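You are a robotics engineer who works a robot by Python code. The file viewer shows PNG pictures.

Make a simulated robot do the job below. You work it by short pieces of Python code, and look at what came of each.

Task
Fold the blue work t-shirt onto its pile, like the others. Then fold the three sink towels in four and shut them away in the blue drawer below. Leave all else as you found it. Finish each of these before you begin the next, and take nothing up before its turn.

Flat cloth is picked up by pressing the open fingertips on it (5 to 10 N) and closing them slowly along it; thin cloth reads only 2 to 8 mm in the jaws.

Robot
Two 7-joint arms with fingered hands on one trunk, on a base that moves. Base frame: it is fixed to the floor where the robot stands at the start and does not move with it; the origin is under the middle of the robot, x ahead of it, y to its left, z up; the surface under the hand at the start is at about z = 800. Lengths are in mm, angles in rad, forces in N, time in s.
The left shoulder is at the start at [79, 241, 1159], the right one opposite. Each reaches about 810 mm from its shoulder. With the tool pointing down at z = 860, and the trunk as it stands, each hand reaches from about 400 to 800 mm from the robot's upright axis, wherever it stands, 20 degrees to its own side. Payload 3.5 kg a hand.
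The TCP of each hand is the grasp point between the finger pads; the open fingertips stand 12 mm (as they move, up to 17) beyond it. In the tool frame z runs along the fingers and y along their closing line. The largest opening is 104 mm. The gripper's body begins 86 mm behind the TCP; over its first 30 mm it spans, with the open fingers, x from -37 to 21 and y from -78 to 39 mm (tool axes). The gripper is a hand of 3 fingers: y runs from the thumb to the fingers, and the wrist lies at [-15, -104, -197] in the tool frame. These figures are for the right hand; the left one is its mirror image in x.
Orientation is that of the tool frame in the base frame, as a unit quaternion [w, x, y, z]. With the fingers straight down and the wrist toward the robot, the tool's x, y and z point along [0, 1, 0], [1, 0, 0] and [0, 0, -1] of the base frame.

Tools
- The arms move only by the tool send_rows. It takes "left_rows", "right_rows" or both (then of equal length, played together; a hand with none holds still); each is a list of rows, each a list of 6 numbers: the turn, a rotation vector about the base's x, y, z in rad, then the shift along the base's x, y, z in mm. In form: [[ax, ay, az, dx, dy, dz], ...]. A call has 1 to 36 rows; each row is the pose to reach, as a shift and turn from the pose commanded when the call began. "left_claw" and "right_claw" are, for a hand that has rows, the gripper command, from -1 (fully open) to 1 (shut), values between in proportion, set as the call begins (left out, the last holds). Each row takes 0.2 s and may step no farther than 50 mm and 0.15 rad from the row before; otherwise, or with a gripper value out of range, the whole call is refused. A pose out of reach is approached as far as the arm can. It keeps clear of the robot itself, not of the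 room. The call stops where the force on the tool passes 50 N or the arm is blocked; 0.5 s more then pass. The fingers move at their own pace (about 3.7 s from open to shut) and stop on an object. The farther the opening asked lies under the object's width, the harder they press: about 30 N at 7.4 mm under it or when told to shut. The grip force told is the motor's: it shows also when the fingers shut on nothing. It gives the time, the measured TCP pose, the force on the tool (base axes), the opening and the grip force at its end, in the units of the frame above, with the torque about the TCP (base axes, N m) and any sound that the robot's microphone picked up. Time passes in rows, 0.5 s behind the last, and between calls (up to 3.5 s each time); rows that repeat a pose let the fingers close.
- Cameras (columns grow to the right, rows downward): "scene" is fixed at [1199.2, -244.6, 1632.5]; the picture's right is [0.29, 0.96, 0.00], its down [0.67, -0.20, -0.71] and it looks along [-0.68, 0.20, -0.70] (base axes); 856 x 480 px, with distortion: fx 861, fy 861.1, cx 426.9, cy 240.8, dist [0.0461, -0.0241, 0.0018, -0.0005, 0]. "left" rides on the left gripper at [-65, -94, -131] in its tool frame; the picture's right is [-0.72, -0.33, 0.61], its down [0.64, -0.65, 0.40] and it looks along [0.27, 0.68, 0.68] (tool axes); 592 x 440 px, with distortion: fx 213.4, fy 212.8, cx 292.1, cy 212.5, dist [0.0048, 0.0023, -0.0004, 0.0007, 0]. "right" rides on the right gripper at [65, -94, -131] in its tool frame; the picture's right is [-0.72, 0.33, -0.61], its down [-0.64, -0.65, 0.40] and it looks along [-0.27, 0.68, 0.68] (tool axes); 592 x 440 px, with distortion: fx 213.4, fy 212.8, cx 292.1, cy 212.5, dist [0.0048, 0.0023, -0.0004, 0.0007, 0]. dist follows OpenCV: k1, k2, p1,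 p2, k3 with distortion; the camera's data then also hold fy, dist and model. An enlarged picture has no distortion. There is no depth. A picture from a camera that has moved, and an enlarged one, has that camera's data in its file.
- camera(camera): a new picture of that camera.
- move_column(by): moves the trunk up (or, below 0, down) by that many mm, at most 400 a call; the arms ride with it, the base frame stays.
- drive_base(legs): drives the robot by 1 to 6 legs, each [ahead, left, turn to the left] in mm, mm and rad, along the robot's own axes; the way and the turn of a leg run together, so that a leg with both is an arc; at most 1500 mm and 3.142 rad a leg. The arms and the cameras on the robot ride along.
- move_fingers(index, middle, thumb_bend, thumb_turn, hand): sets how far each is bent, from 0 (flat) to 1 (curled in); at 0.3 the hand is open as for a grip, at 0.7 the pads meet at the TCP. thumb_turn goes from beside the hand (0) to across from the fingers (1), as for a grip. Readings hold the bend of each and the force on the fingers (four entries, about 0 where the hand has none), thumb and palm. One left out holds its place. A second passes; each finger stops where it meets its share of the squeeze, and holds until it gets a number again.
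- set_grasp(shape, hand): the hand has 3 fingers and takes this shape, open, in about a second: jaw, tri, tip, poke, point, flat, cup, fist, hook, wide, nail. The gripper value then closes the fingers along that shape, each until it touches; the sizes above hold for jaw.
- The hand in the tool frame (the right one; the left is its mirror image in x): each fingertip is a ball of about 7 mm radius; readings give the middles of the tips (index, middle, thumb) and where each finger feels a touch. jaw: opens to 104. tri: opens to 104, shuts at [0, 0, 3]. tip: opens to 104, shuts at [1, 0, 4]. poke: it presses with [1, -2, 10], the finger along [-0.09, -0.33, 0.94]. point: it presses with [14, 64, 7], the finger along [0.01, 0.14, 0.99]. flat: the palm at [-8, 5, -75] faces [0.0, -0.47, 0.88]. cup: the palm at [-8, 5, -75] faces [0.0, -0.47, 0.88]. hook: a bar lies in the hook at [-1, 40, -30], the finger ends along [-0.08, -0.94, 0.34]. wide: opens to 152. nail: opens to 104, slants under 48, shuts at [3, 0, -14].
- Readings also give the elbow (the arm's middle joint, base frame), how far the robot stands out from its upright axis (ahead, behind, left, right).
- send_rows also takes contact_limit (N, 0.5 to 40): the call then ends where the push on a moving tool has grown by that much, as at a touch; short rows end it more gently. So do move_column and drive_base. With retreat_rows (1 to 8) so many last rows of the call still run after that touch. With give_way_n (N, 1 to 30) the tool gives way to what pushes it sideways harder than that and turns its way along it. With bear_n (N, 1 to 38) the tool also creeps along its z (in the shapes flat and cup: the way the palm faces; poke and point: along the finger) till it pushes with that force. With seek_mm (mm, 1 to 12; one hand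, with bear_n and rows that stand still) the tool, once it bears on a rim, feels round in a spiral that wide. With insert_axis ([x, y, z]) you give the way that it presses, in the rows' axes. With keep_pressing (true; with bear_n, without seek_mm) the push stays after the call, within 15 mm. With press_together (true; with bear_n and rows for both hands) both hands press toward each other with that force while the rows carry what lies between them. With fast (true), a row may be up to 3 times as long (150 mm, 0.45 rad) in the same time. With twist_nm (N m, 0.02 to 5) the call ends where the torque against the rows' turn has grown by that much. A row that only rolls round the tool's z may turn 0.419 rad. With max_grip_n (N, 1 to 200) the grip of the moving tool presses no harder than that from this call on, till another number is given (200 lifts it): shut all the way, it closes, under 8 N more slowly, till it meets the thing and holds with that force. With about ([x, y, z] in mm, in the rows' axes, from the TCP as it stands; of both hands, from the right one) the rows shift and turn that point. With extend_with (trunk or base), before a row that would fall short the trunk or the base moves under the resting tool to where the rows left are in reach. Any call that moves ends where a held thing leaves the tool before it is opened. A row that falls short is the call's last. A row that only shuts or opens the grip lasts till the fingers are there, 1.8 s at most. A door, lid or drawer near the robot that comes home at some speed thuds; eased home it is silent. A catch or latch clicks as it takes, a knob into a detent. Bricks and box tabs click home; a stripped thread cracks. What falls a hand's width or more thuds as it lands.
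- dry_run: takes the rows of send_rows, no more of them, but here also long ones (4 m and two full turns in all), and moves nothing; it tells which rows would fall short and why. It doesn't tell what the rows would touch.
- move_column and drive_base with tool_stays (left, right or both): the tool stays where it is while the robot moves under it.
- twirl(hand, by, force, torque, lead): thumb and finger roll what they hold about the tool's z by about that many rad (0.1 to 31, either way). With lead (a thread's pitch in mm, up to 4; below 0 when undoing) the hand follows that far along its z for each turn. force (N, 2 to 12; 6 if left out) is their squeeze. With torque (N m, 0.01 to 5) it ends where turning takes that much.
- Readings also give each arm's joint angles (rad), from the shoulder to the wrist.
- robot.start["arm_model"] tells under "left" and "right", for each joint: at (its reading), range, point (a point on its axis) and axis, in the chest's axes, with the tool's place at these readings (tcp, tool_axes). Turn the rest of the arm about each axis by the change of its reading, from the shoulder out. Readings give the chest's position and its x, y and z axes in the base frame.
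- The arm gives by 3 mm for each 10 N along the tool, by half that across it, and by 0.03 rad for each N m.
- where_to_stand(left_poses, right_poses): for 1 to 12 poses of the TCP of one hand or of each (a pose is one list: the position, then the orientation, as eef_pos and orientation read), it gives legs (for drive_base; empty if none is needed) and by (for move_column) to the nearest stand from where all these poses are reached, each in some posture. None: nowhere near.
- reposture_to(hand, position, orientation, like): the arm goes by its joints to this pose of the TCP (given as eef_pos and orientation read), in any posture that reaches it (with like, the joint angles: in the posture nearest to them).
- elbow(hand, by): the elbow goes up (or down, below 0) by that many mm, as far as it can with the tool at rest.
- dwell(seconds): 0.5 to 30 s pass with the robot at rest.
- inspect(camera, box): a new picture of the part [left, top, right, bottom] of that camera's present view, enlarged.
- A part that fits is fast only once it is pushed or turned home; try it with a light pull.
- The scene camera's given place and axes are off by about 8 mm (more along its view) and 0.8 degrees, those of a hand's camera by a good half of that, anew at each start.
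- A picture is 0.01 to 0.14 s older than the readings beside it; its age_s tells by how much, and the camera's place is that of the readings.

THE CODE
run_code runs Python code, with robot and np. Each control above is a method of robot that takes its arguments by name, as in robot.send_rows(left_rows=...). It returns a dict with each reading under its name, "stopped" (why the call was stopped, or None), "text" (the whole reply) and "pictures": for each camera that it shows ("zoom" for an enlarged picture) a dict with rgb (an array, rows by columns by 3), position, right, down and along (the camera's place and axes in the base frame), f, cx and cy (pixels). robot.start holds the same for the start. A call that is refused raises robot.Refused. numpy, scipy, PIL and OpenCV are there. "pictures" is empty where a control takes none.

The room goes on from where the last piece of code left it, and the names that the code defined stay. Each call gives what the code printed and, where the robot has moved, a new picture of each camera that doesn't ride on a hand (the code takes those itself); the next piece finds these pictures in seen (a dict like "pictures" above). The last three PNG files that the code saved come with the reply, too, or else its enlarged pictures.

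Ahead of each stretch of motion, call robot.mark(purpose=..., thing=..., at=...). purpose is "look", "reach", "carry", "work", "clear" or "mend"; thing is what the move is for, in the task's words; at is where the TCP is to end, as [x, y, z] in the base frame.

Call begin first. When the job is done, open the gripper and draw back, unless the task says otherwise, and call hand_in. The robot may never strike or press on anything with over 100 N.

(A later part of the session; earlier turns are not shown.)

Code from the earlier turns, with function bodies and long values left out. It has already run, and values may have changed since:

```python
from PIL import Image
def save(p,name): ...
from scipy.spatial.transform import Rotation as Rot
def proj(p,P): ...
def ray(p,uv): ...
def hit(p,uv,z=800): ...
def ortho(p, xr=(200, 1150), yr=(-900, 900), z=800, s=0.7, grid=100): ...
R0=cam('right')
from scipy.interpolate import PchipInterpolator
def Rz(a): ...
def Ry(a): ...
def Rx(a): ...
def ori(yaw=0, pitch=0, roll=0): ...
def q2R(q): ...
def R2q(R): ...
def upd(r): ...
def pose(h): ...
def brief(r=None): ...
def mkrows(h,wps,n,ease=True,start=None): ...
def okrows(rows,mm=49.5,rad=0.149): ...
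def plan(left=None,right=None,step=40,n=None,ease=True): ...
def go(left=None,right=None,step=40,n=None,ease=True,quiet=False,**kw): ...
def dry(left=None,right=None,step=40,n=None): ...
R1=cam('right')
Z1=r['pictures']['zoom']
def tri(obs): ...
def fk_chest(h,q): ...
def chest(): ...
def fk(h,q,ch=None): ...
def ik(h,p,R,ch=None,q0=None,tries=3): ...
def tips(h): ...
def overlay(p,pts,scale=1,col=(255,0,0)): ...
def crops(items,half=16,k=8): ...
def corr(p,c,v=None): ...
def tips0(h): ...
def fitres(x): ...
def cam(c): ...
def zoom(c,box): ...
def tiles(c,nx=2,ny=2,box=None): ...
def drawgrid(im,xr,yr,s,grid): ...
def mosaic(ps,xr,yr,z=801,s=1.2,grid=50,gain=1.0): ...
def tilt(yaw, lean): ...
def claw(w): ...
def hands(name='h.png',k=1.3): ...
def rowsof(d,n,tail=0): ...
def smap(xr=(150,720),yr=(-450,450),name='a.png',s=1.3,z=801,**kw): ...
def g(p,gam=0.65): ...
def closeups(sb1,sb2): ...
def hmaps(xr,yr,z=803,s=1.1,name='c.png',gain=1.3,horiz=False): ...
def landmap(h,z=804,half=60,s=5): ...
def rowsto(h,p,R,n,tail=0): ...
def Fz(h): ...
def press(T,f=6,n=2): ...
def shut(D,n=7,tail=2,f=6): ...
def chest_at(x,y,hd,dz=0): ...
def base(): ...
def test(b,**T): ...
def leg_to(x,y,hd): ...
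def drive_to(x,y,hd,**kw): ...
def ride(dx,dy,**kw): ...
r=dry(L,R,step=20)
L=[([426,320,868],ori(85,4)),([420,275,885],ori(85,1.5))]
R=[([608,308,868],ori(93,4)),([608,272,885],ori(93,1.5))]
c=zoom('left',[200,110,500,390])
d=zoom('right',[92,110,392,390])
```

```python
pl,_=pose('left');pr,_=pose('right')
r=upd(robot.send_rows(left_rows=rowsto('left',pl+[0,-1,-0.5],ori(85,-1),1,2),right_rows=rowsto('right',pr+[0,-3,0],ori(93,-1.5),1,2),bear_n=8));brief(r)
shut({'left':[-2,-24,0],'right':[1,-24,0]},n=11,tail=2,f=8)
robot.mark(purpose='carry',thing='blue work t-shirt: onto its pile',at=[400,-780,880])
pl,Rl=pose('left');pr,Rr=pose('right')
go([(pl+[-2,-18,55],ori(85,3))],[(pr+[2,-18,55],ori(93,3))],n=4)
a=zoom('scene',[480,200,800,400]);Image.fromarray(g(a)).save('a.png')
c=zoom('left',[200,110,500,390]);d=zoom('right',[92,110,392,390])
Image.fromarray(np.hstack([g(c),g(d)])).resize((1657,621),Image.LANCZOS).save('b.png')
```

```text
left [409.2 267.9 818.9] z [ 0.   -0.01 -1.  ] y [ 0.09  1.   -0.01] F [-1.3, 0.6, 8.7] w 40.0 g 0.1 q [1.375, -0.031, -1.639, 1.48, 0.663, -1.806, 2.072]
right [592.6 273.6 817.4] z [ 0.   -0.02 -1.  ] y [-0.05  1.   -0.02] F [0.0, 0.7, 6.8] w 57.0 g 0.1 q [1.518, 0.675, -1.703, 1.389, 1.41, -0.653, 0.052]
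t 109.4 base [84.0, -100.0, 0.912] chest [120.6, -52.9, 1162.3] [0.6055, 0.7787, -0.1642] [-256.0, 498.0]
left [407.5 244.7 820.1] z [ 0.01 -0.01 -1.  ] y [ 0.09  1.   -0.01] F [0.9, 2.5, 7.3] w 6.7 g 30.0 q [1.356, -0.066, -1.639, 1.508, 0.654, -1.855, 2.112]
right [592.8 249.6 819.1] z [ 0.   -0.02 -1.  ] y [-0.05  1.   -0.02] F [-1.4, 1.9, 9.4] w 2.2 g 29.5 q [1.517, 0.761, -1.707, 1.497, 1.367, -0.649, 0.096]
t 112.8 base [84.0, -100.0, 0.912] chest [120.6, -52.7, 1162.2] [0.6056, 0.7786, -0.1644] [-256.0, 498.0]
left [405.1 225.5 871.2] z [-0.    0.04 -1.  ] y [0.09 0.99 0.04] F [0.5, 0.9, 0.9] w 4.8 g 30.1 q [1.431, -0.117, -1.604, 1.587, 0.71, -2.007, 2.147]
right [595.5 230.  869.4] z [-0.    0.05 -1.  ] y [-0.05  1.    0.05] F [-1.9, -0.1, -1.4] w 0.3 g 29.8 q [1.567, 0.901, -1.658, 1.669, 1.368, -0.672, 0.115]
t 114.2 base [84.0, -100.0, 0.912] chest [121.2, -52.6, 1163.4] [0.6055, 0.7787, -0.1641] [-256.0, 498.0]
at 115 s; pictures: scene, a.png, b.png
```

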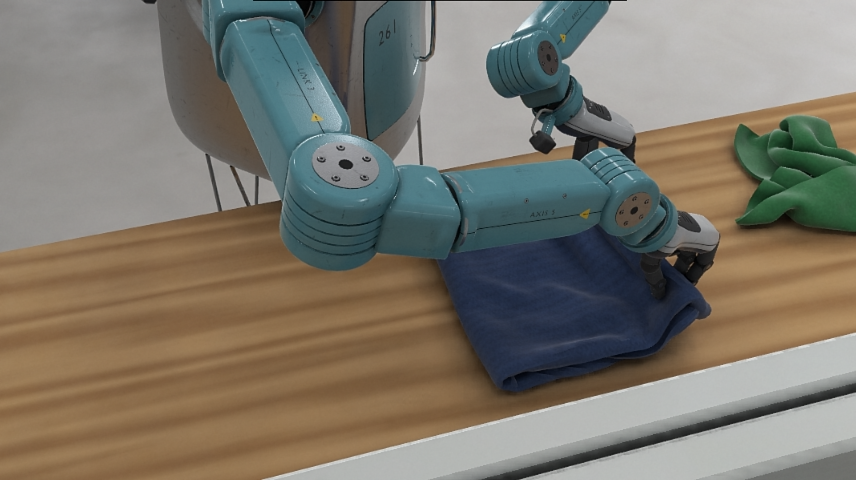

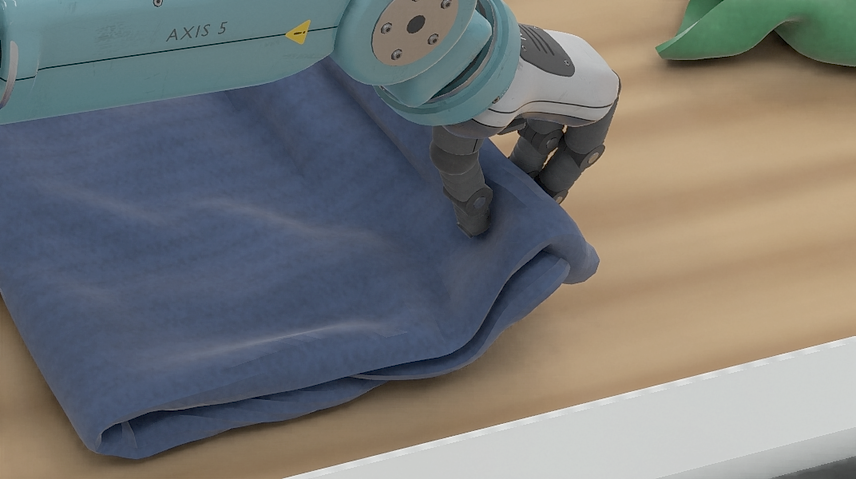

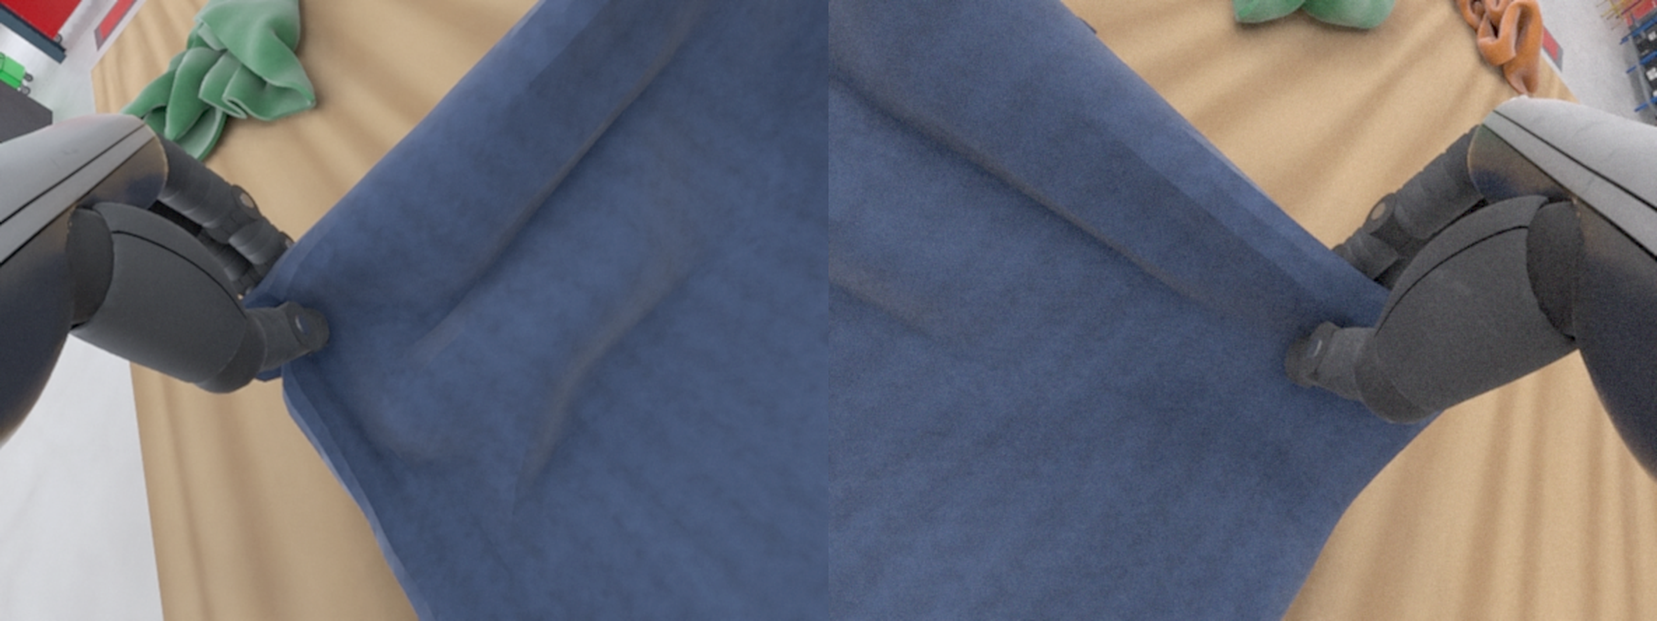

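```python
def easeT(n):
    w=np.minimum(1,np.minimum(np.arange(1,n+1)/2.5,np.arange(n,0,-1)/3.0));return np.cumsum(w)/w.sum()
def funrows(fn,n,hs=('left','right'),ease=True):
    out={}
    T=easeT(n) if ease and n>3 else np.arange(1,n+1)/n
    for h in hs:
        p0,R0=pose(h);rows=[]
        for t in T:
            p,R=fn(h,t);rows.append([float(x) for x in list(Rot.from_matrix(R@R0.T).as_rotvec())+list(np.array(p)-p0)])
        out[h+'_rows']=rows
    return out
def barpose(h,k):
    x,y,z,psi,pitch,half,toe=k;s=1 if h=='left' else -1
    return np.array([x,y,z])+s*half*np.array([-np.sin(np.radians(psi)),np.cos(np.radians(psi)),0]),ori(psi-s*toe,pitch)
def barplan(keys,step=38,n=None):
    K=np.array(keys,float);L=[0]
    for i in range(1,len(K)):
        L.append(L[-1]+max(1e-3,max(max(np.linalg.norm(barpose(h,K[i])[0]-barpose(h,K[i-1])[0]),330*Rot.from_matrix(barpose(h,K[i])[1]@barpose(h,K[i-1])[1].T).magnitude()) for h in('left','right'))))
    f=PchipInterpolator(np.array(L)/L[-1],K)
    off={h:pose(h)[0]-barpose(h,K[0])[0] for h in('left','right')}
    def fn(h,t):
        p,R=barpose(h,f(t));return p+off[h]*(1-t),R
    n=n or int(np.ceil(L[-1]/step))+2
    while True:
        o=funrows(fn,n)
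        if all(okrows(v) for v in o.values()): return o
        n+=1
def barnow(toe):
    pl,Rl=pose('left');pr,Rr=pose('right');c=(pl+pr)/2;d=pl-pr
    psi=np.degrees(np.arctan2(-d[0],d[1]));pitch=np.degrees(np.arcsin((Rl[2,1]+Rr[2,1])/2))
    return [c[0],c[1],c[2],psi,pitch,np.linalg.norm(d[:2])/2,toe]
def trysend(rows,**kw):
    r=robot.dry_run(**rows)
    if 'every row is in reach' not in r['text']: print(r['text'][:700]);return None
    r=upd(robot.send_rows(**rows,**kw));brief(r);return r
k0=barnow(4);print(k0)
keys=[k0,[500,215,1000,86,12,96,4],[490,235,1120,76,24,96,4],[475,275,1160,64,28,96,4]]
rows=barplan(keys,step=32);print(len(rows['left_rows']));print(robot.dry_run(**rows)['text'][:800])
def bartest(b,ks):
    test(b,left=[barpose('left',k) for k in ks],right=[barpose('right',k) for k in ks])
bartest((-100,-770,0),[[680,-770,1150,0,30,96,4],[560,-770,1020,0,33,96,4],[421,-770,890,0,38,96,4],[370,-770,900,0,0,96,4]])
```

```text
[np.float64(500.3), np.float64(227.75), np.float64(870.3), np.float64(91.35390239937445), np.float64(2.630609842916249), np.float64(95.22658504850416), 4]
13
every row is in reach
left fingertips at the last pose, as now bent (base frame): [[401.0, 323.0, 1162.0], [388.0, 331.0, 1161.0], [388.0, 310.0, 1154.0]]
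right fingertips at the last pose, as now bent (base frame): [[557.0, 242.0, 1157.0], [569.0, 237.0, 1158.0], [556.0, 221.0, 1149.0]]
(-100, -770, 0)
   l 0 [ 1.68  0.18 -0.97  0.99  0.49 -1.05  0.67]
   l 0 [ 1.52  0.56 -1.4   1.8   0.25 -1.21  1.32]
   l 0 [ 1.55  0.56 -2.07  2.18 -0.21 -1.58  1.97]
   l 0 [ 1.4   0.63 -1.44  2.18  0.67 -1.58  1.42]
   r 0 [ 1.88  0.25 -1.44  0.99  0.77 -0.91  0.89]
   r 0 [ 1.59  0.56 -1.48  1.8   0.27 -1.2   1.39]
   r 0 [ 1.    0.65 -1.47  2.18 -0.4  -1.43  1.5 ]
   r 0 [ 1.54  0.63 -1.59  2.18  0.72 -1.5   1.51]
at 118 s; pictures: scene
```

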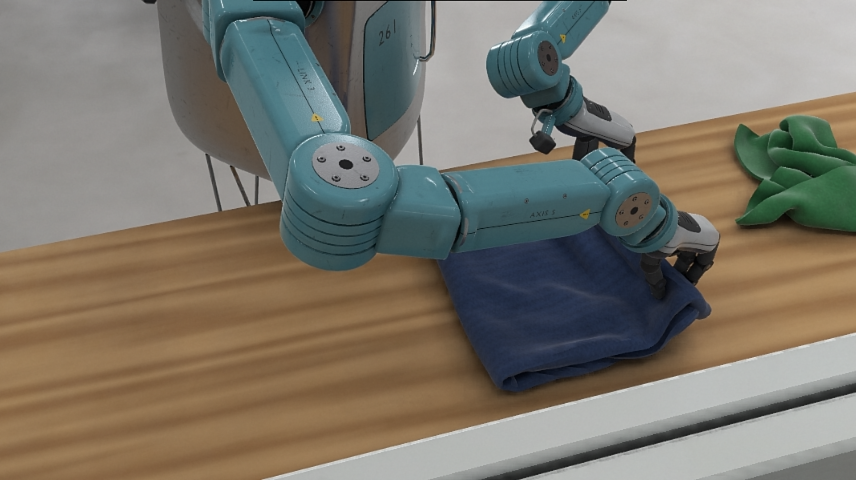

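```python
rows=barplan(keys,n=18)
trysend(rows)
hands()
```

```text
left [ 388.6  316.7 1160.2] z [ 0.23  0.41 -0.88] y [0.45 0.76 0.47] F [0.6, -1.0, -1.0] w 4.8 g 30.1 q [2.417, 0.222, -1.775, 1.984, 1.079, -1.606, 1.885]
right [ 561.4  232.5 1159.1] z [ 0.17  0.44 -0.88] y [0.33 0.82 0.47] F [-2.1, 0.4, -2.2] w 0.0 g 30.1 q [1.972, 0.997, -1.388, 2.152, 0.965, -1.131, 1.035]
t 126.2 base [84.0, -100.0, 0.912] chest [121.5, -52.5, 1163.0] [0.6055, 0.7787, -0.1644] [-256.0, 498.0]
at 126 s; pictures: scene, h.png
```

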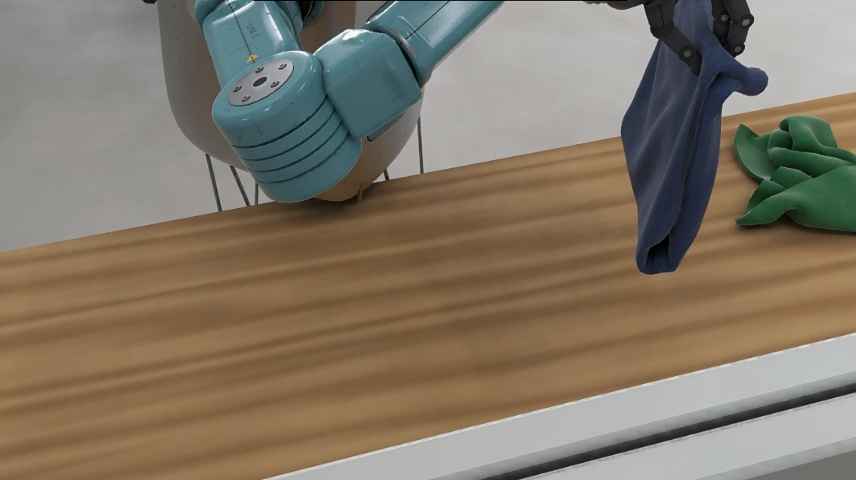

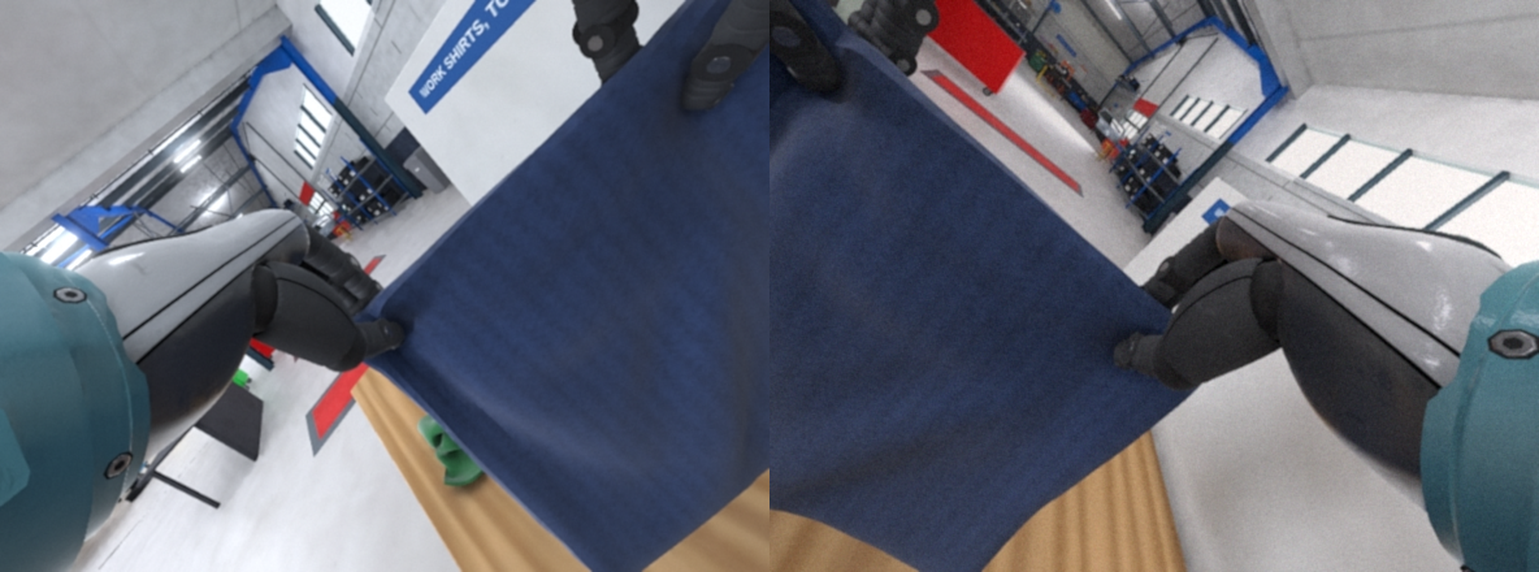

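```python
b,h=base()
l1=leg_to(20,-260,h)
def leg_from(b,h0,x,y,hd):
    d=Rz(-h0)[:2,:2]@(np.array([x,y])-np.array(b));th=np.radians(hd-h0)
    if abs(th)<1e-3: return [float(d[0]),float(d[1]),0.0]
    V=np.array([[np.sin(th),-(1-np.cos(th))],[1-np.cos(th),np.sin(th)]])/th
    a=np.linalg.solve(V,d);return [float(a[0]),float(a[1]),float(th)]
l2=leg_from([20,-260],h,-100,-765,0)
r=upd(robot.drive_base(legs=[l1,l2]));brief(r)
LP,RP=hands()
R0c,R1c,Z1c=corr(R0,'right'),corr(R1,'right'),corr(Z1,'right')
print(tri([(R0c,(470,380)),(Z1c,(295,238))]),tri([(R0c,(513,420)),(Z1c,(376,167))]))
mosaic([Z1c],(280,730),(-980,-580),z=855,s=2).save('a.png')
```

```text
left [ 409.2 -757.6 1160.1] z [ 0.47  0.06 -0.88] y [0.88 0.11 0.47] F [-0.5, -1.5, -0.4] w 4.5 g 30.0 q [2.416, 0.218, -1.775, 1.983, 1.079, -1.606, 1.888]
right [ 447.  -945.1 1159.2] z [ 0.45  0.13 -0.88] y [0.85 0.23 0.47] F [0.3, 2.1, -2.2] w 0.0 g 29.8 q [1.97, 0.998, -1.388, 2.152, 0.963, -1.129, 1.037]
t 130.7 base [-108.5, -764.4, -0.012] chest [-46.2, -767.3, 1163.1] [0.9864, -0.011, -0.1638] [-257.0, 497.0]
(array([ 502.0022, -699.1716,  853.6619]), [array([-0.8, -1. ]), array([1.6, 0.4])]) (array([ 499.6008, -869.9978,  851.229 ]), [array([-1.5, -1.7]), array([2.3, 0.5])])
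at 131 s; pictures: scene, h.png, a.png
```

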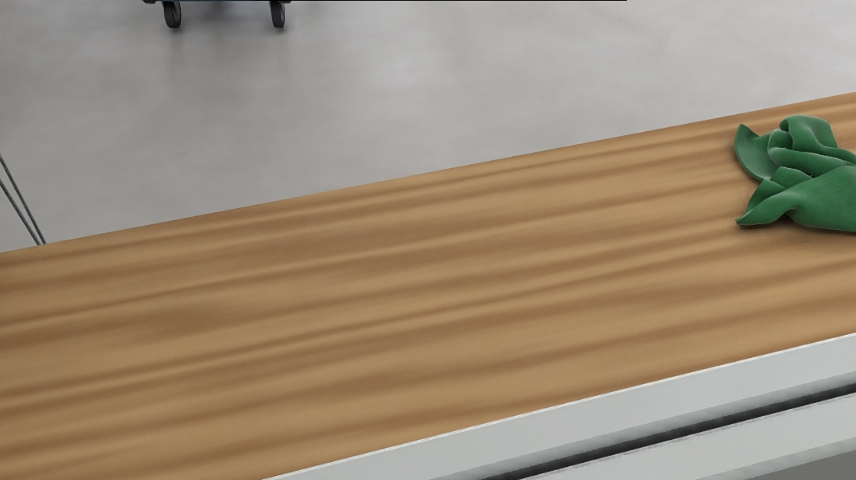

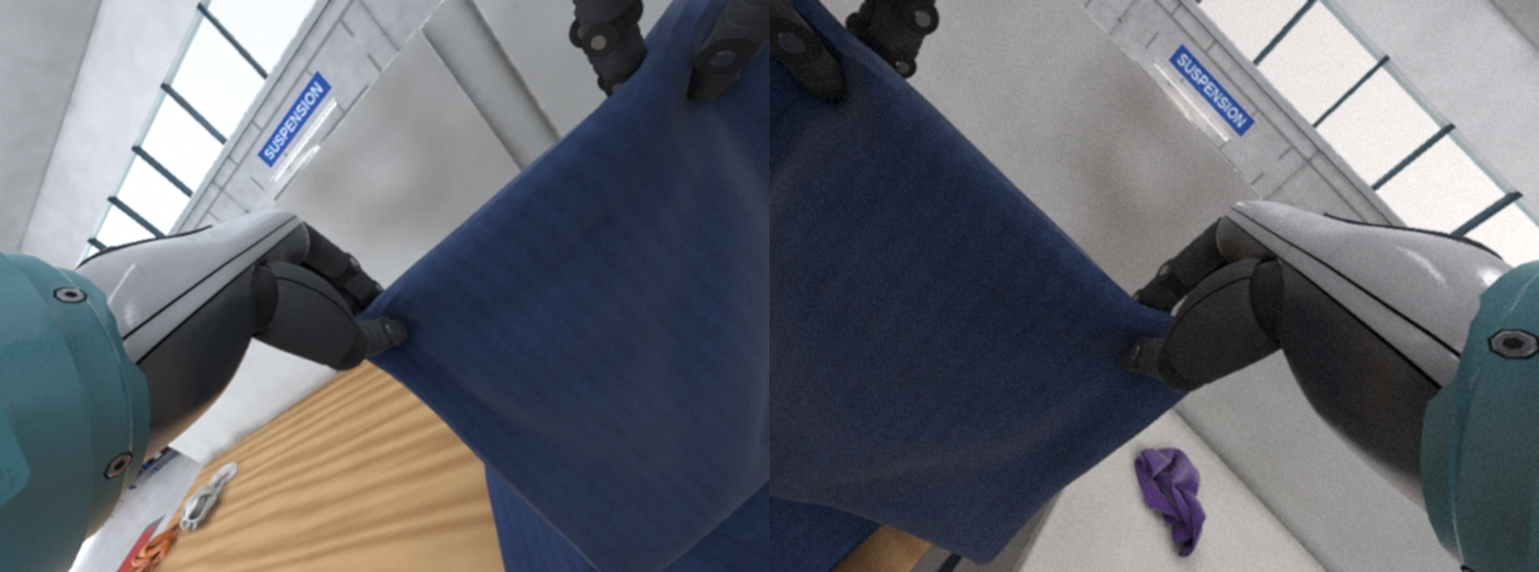

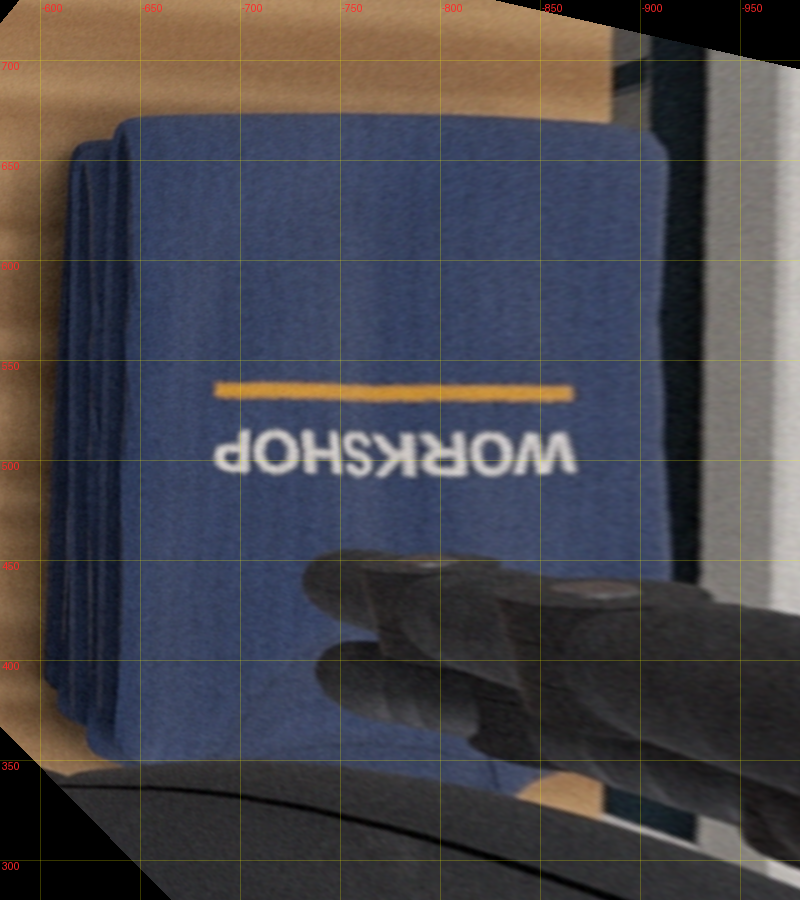

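```python
k0=barnow(4);print(np.round(k0,1))
rows=barplan([k0,[560,-795,1155,4,28,96,4],[662,-769,1125,0,28,96,4]],n=14)
trysend(rows)
LP,RP=hands()
```

```text
[ 428.1 -851.4 1159.6   11.4   28.    95.6    4. ]
left [ 662.6 -670.3 1124.2] z [ 0.46 -0.03 -0.89] y [ 0.88 -0.06  0.46] F [-1.5, -1.5, 0.0] w 4.5 g 29.5 q [2.073, 0.286, -1.883, 1.103, 0.986, -0.789, 1.148]
right [ 663.  -861.1 1124.6] z [ 0.47  0.03 -0.88] y [0.88 0.06 0.47] F [0.6, 3.4, -2.1] w 0.0 g 29.3 q [1.862, 0.278, -1.47, 1.07, 0.775, -0.932, 0.939]
t 136.4 base [-102.7, -760.5, -0.015] chest [-44.8, -764.9, 1162.9] [0.9863, -0.01, -0.1645] [-257.0, 497.0]
at 137 s; pictures: scene, h.png
```

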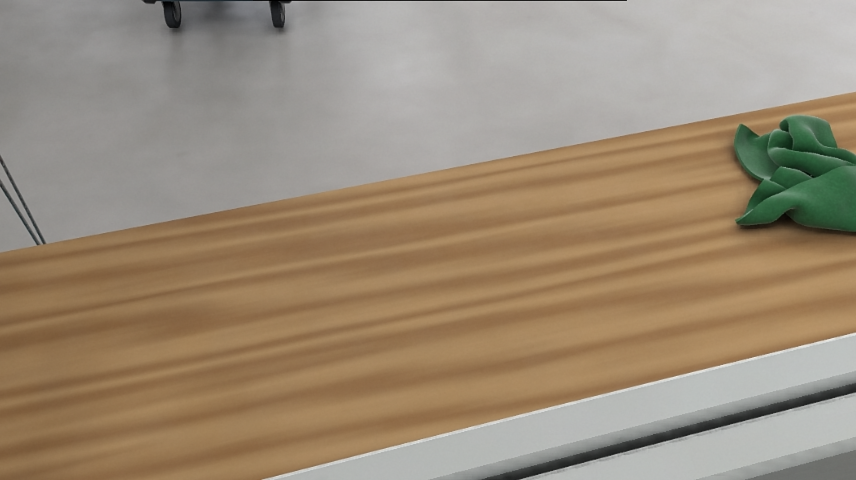

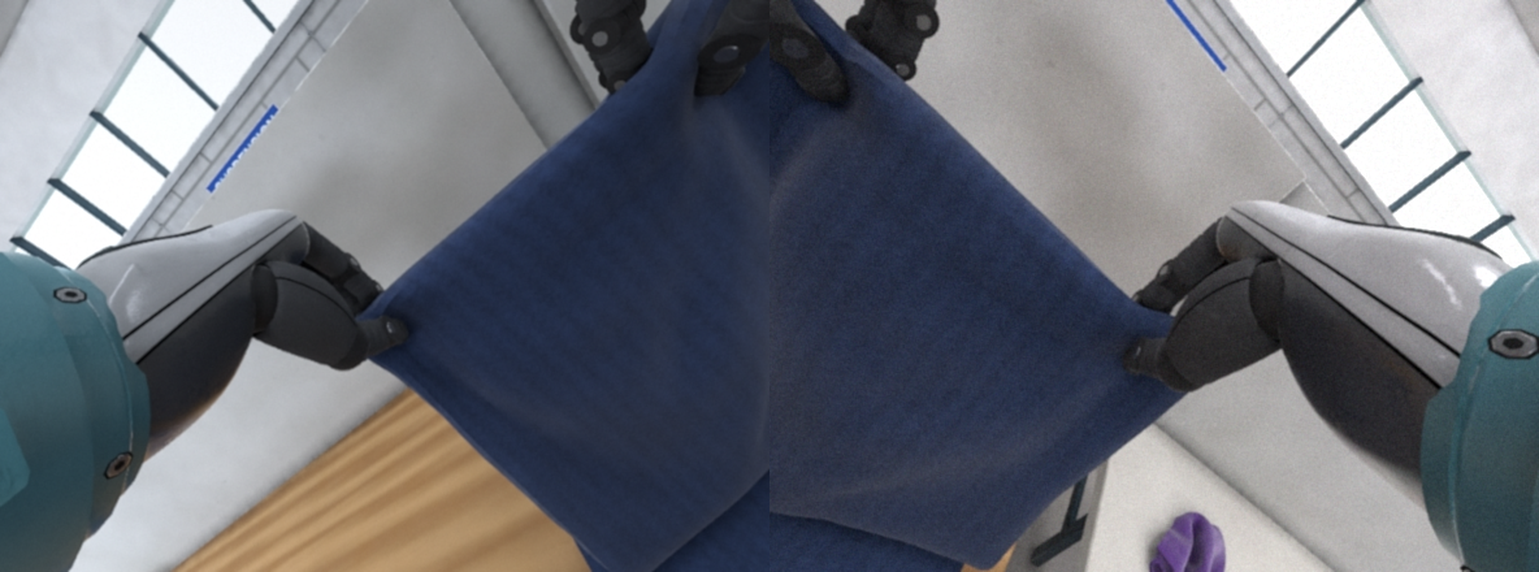

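```python
ims=[mosaic(tiles('left',1,1,[380,280,592,440]),(520,760),(-960,-600),z=858,s=2.2,gain=1.6),mosaic(tiles('right',1,1,[0,280,212,440]),(520,760),(-960,-600),z=858,s=2.2,gain=1.6)]
Image.fromarray(np.hstack([np.array(i) for i in ims])).save('a.png')
```

```text
at 137 s; pictures: a.png
```

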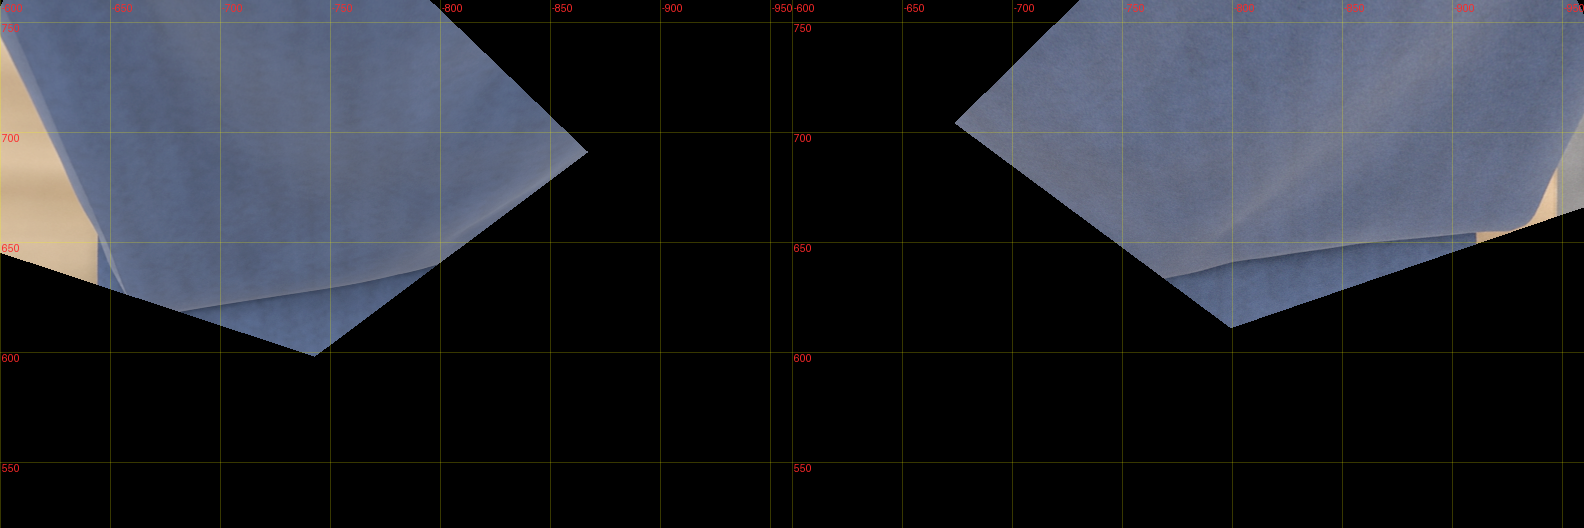

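```python
k0=barnow(4);print(np.round(k0,1))
trysend(barplan([k0,[675,-749,1148,0,28,96,4]],n=4))
ims=[mosaic(tiles('left',1,1,[380,280,592,440]),(520,760),(-960,-600),z=858,s=2.2,gain=1.6),mosaic(tiles('right',1,1,[0,280,212,440]),(520,760),(-960,-600),z=858,s=2.2,gain=1.6)]
Image.fromarray(np.hstack([np.array(i) for i in ims])).save('a.png');hands()
```

```text
[ 662.8 -765.7 1124.4    0.1   27.8   95.4    4. ]
left [ 675.8 -653.3 1147.4] z [ 0.47 -0.04 -0.88] y [ 0.88 -0.06  0.47] F [-0.4, -1.7, -0.9] w 4.5 g 29.6 q [2.087, 0.284, -1.876, 1.005, 1.091, -0.738, 1.009]
right [ 675.4 -844.2 1147.1] z [ 0.47  0.03 -0.88] y [0.88 0.06 0.47] F [-0.2, 3.4, -2.6] w 0.0 g 30.2 q [1.892, 0.169, -1.447, 0.89, 0.829, -0.911, 0.846]
t 138.2 base [-102.6, -760.5, -0.015] chest [-45.1, -764.9, 1164.9] [0.9866, -0.01, -0.163] [-257.0, 497.0]
at 139 s; pictures: scene, a.png, h.png
```

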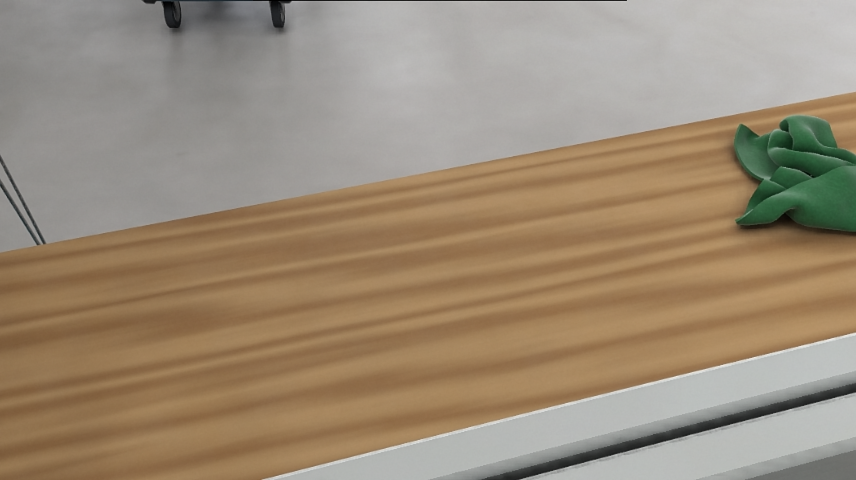

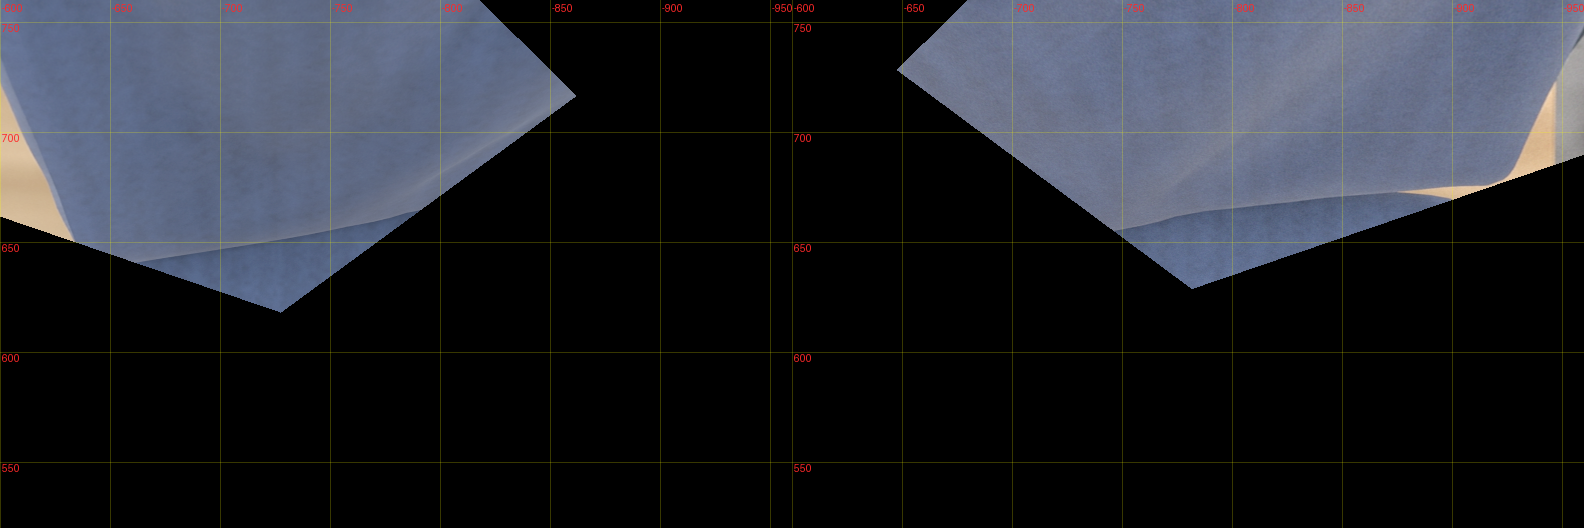

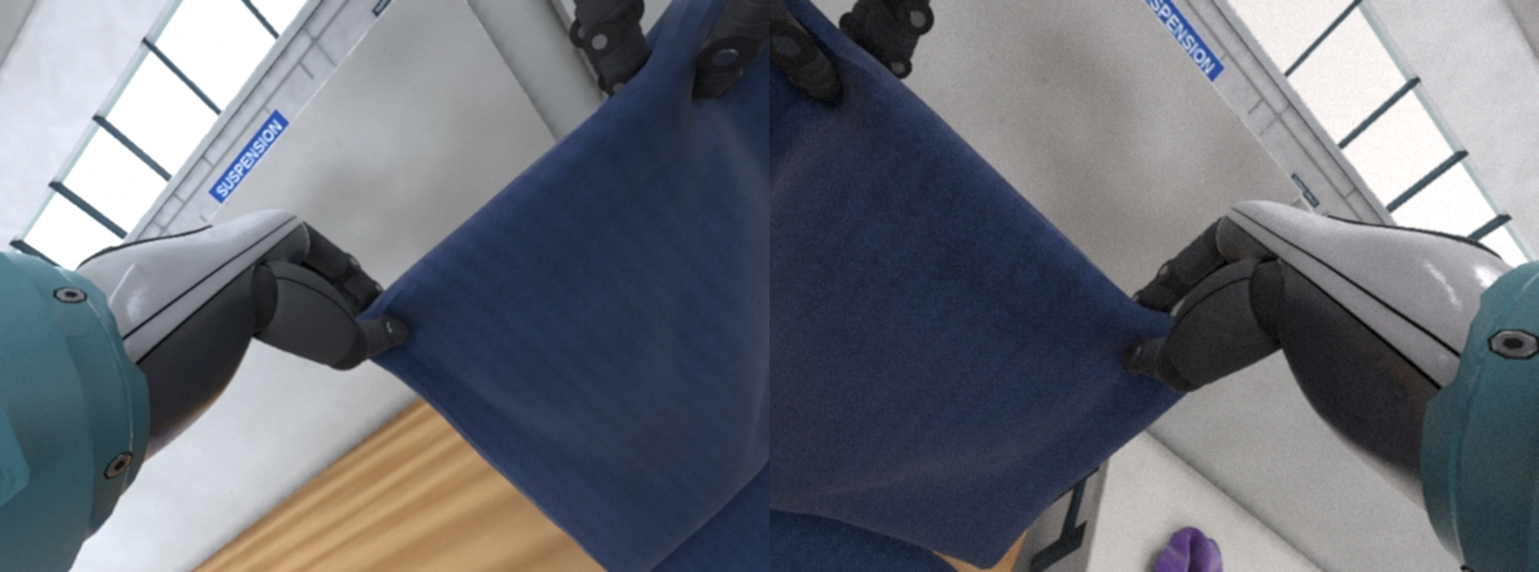

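```python
k0=barnow(4)
keys=[k0,[678,-751,1118,-5,28,96,4],[660,-751,1102,-5,28,96,4],[615,-752,1086,-4,29,96,4],[560,-753,1060,-3,30,96,4],[512,-754,1022,-2,32,96,4],[474,-755,978,-1,34,96,4]]
trysend(barplan(keys,n=18))
LP,RP=hands()
```

```text
left [ 475.4 -659.2  979.2] z [ 0.56 -0.05 -0.83] y [ 0.82 -0.07  0.56] F [-0.8, -1.5, -0.4] w 4.5 g 29.9 q [1.852, 0.642, -1.981, 2.142, 0.164, -1.332, 1.845]
right [ 471.9 -852.3  978.9] z [ 0.56  0.03 -0.83] y [0.83 0.04 0.56] F [0.4, 3.4, -1.8] w 0.0 g 30.1 q [1.602, 0.583, -1.698, 2.101, 0.12, -1.45, 1.653]
t 144.9 base [-102.7, -760.5, -0.015] chest [-45.0, -765.0, 1163.5] [0.9864, -0.01, -0.164] [-257.0, 497.0]
at 145 s; pictures: scene, h.png
```

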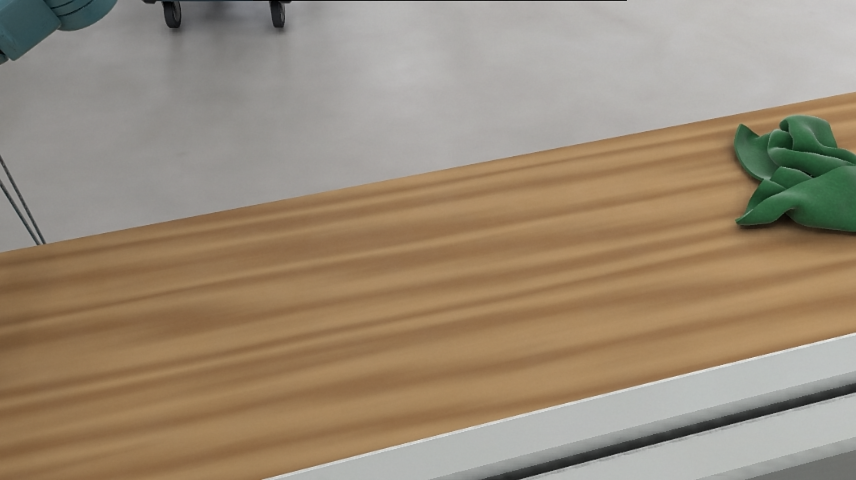

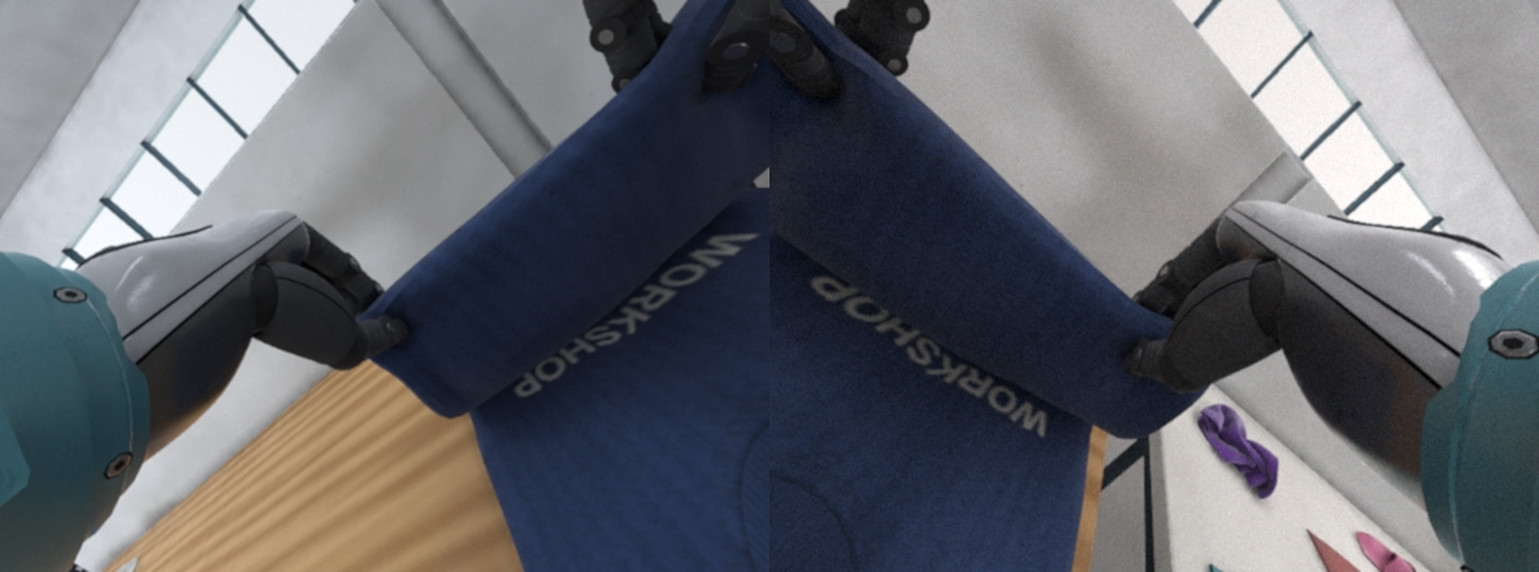

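```python
def hitplane(p,uv,axis,val):
    d=ray(p,uv);o=np.asarray(p['position']);return o+d*(val-o[axis])/d[axis]
for y in(-640,-650): print('L',hitplane(LP,(450/1.3,416/1.3),1,y),hitplane(LP,(470/1.3,410/1.3),1,y),hitplane(LP,(412/1.3,390/1.3),1,y))
for y in(-905,-915): print('R',hitplane(RP,(1125/1.3-592,438/1.3),1,y),hitplane(RP,(1095/1.3-592,428/1.3),1,y),hitplane(RP,(1190/1.3-592,405/1.3),1,y))
ims=[mosaic(tiles('left',1,1,[330,130,592,440]),(300,700),(-960,-600),z=853,s=2,gain=1.6),mosaic(tiles('right',1,1,[0,130,290,440]),(300,700),(-960,-600),z=853,s=2,gain=1.6)]
Image.fromarray(np.hstack([np.array(i) for i in ims])).save('a.png')
```

```text
L [ 491.9385 -640.      886.6081] [ 536.1005 -640.      841.7561] [ 479.555  -640.      931.2803]
L [ 467.4591 -650.      907.2088] [ 505.5169 -650.      868.5563] [ 456.7872 -650.      945.7063]
R [ 480.5397 -905.      910.7887] [ 519.3262 -905.      869.9026] [ 462.7677 -905.      970.115 ]
R [ 494.9973 -915.      898.9359] [ 537.3943 -915.      854.244 ] [ 475.571  -915.      963.7847]
at 149 s; pictures: a.png
```

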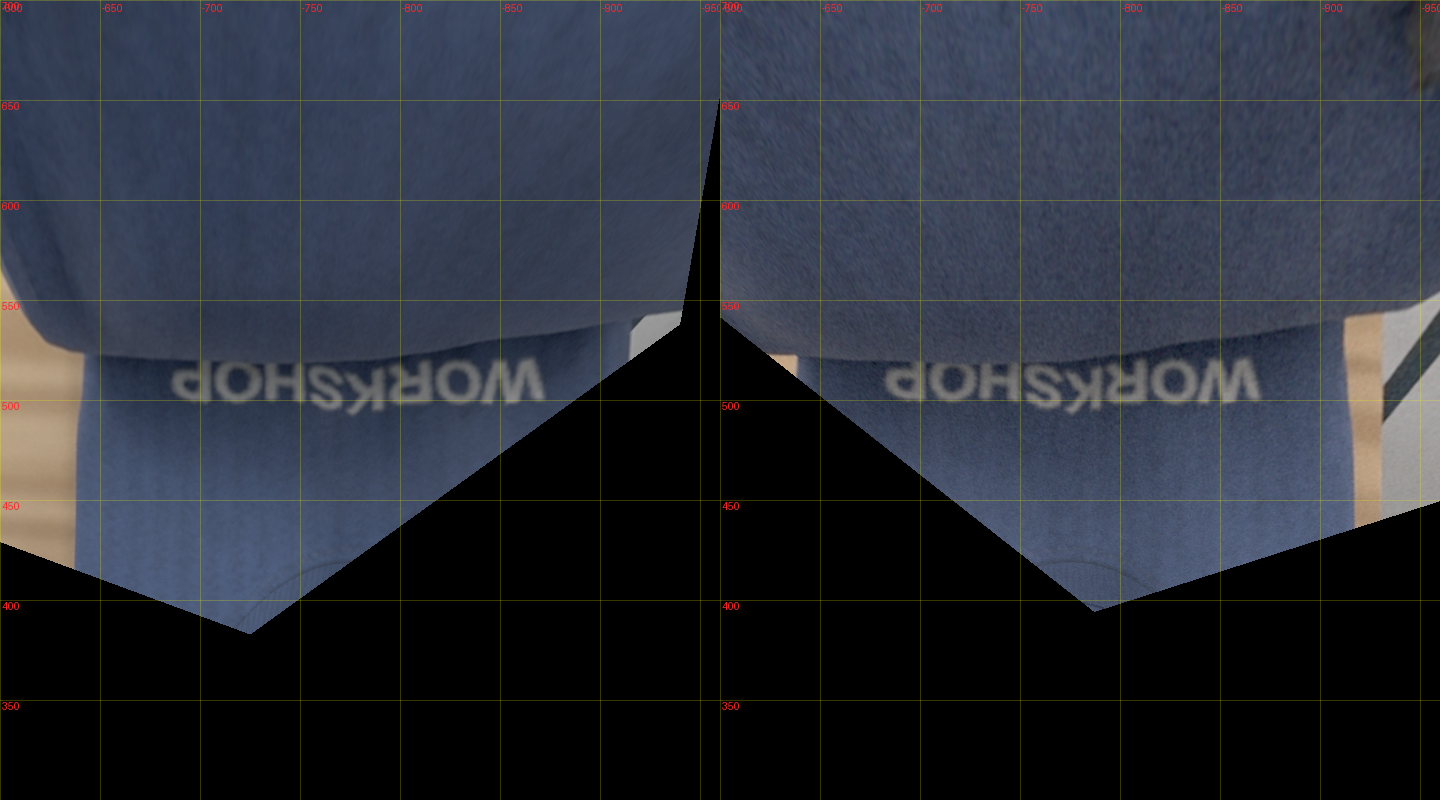

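```python
robot.mark(purpose='mend',thing='blue work t-shirt: lay it farther onto the pile',at=[436,-756,890])
k0=barnow(4)
trysend(barplan([k0,[560,-755,1060,-3,30,96,4],[640,-755,1128,-5,28,96,4],[684,-755,1132,-5,28,96,4]],n=12))
k0=barnow(4)
keys=[k0,[680,-755,1113,-5,28,96,4],[640,-755,1088,-4,29,96,4],[590,-755,1048,-3,30,96,4],[540,-755,1002,-2,32,96,4],[490,-755,952,-1,34,96,4]]
trysend(barplan(keys,n=15))
ims=[mosaic(tiles('left',1,1,[330,130,592,440]),(300,700),(-960,-600),z=853,s=2,gain=1.6),mosaic(tiles('right',1,1,[0,130,290,440]),(300,700),(-960,-600),z=853,s=2,gain=1.6)]
Image.fromarray(np.hstack([np.array(i) for i in ims])).save('a.png');LP,RP=hands();print(LP['position'],RP['position'])
```

```text
left [ 691.6 -659.2 1131.6] z [ 0.46 -0.07 -0.88] y [ 0.87 -0.14  0.47] F [-1.2, -1.9, -0.3] w 4.5 g 30.4 q [2.023, 0.248, -1.836, 0.871, 1.189, -0.641, 0.81]
right [ 675.8 -850.6 1130.9] z [ 0.47 -0.01 -0.88] y [ 0.88 -0.02  0.47] F [-0.2, 3.6, -2.3] w 0.0 g 30.2 q [1.885, 0.159, -1.492, 0.911, 0.75, -0.965, 0.986]
t 152.1 base [-102.7, -760.5, -0.015] chest [-44.8, -765.0, 1163.1] [0.9863, -0.01, -0.1644] [-257.0, 497.0]
left [ 492.1 -658.9  952.1] z [ 0.56 -0.05 -0.83] y [ 0.82 -0.07  0.56] F [-0.8, -1.3, 0.3] w 4.5 g 30.3 q [1.778, 0.621, -1.99, 2.047, 0.091, -1.272, 1.864]
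right [ 488.2 -850.9  952.9] z [ 0.56  0.03 -0.83] y [0.83 0.04 0.56] F [0.6, 3.0, -1.8] w 0.0 g 29.9 q [1.55, 0.565, -1.717, 2.009, 0.059, -1.372, 1.67]
t 155.7 base [-102.7, -760.5, -0.015] chest [-45.1, -764.9, 1164.0] [0.9865, -0.01, -0.1636] [-257.0, 497.0]
[ 331.3318 -711.5342 1008.2476] [ 341.2558 -797.529  1012.3968]
at 157 s; pictures: scene, a.png, h.png
```

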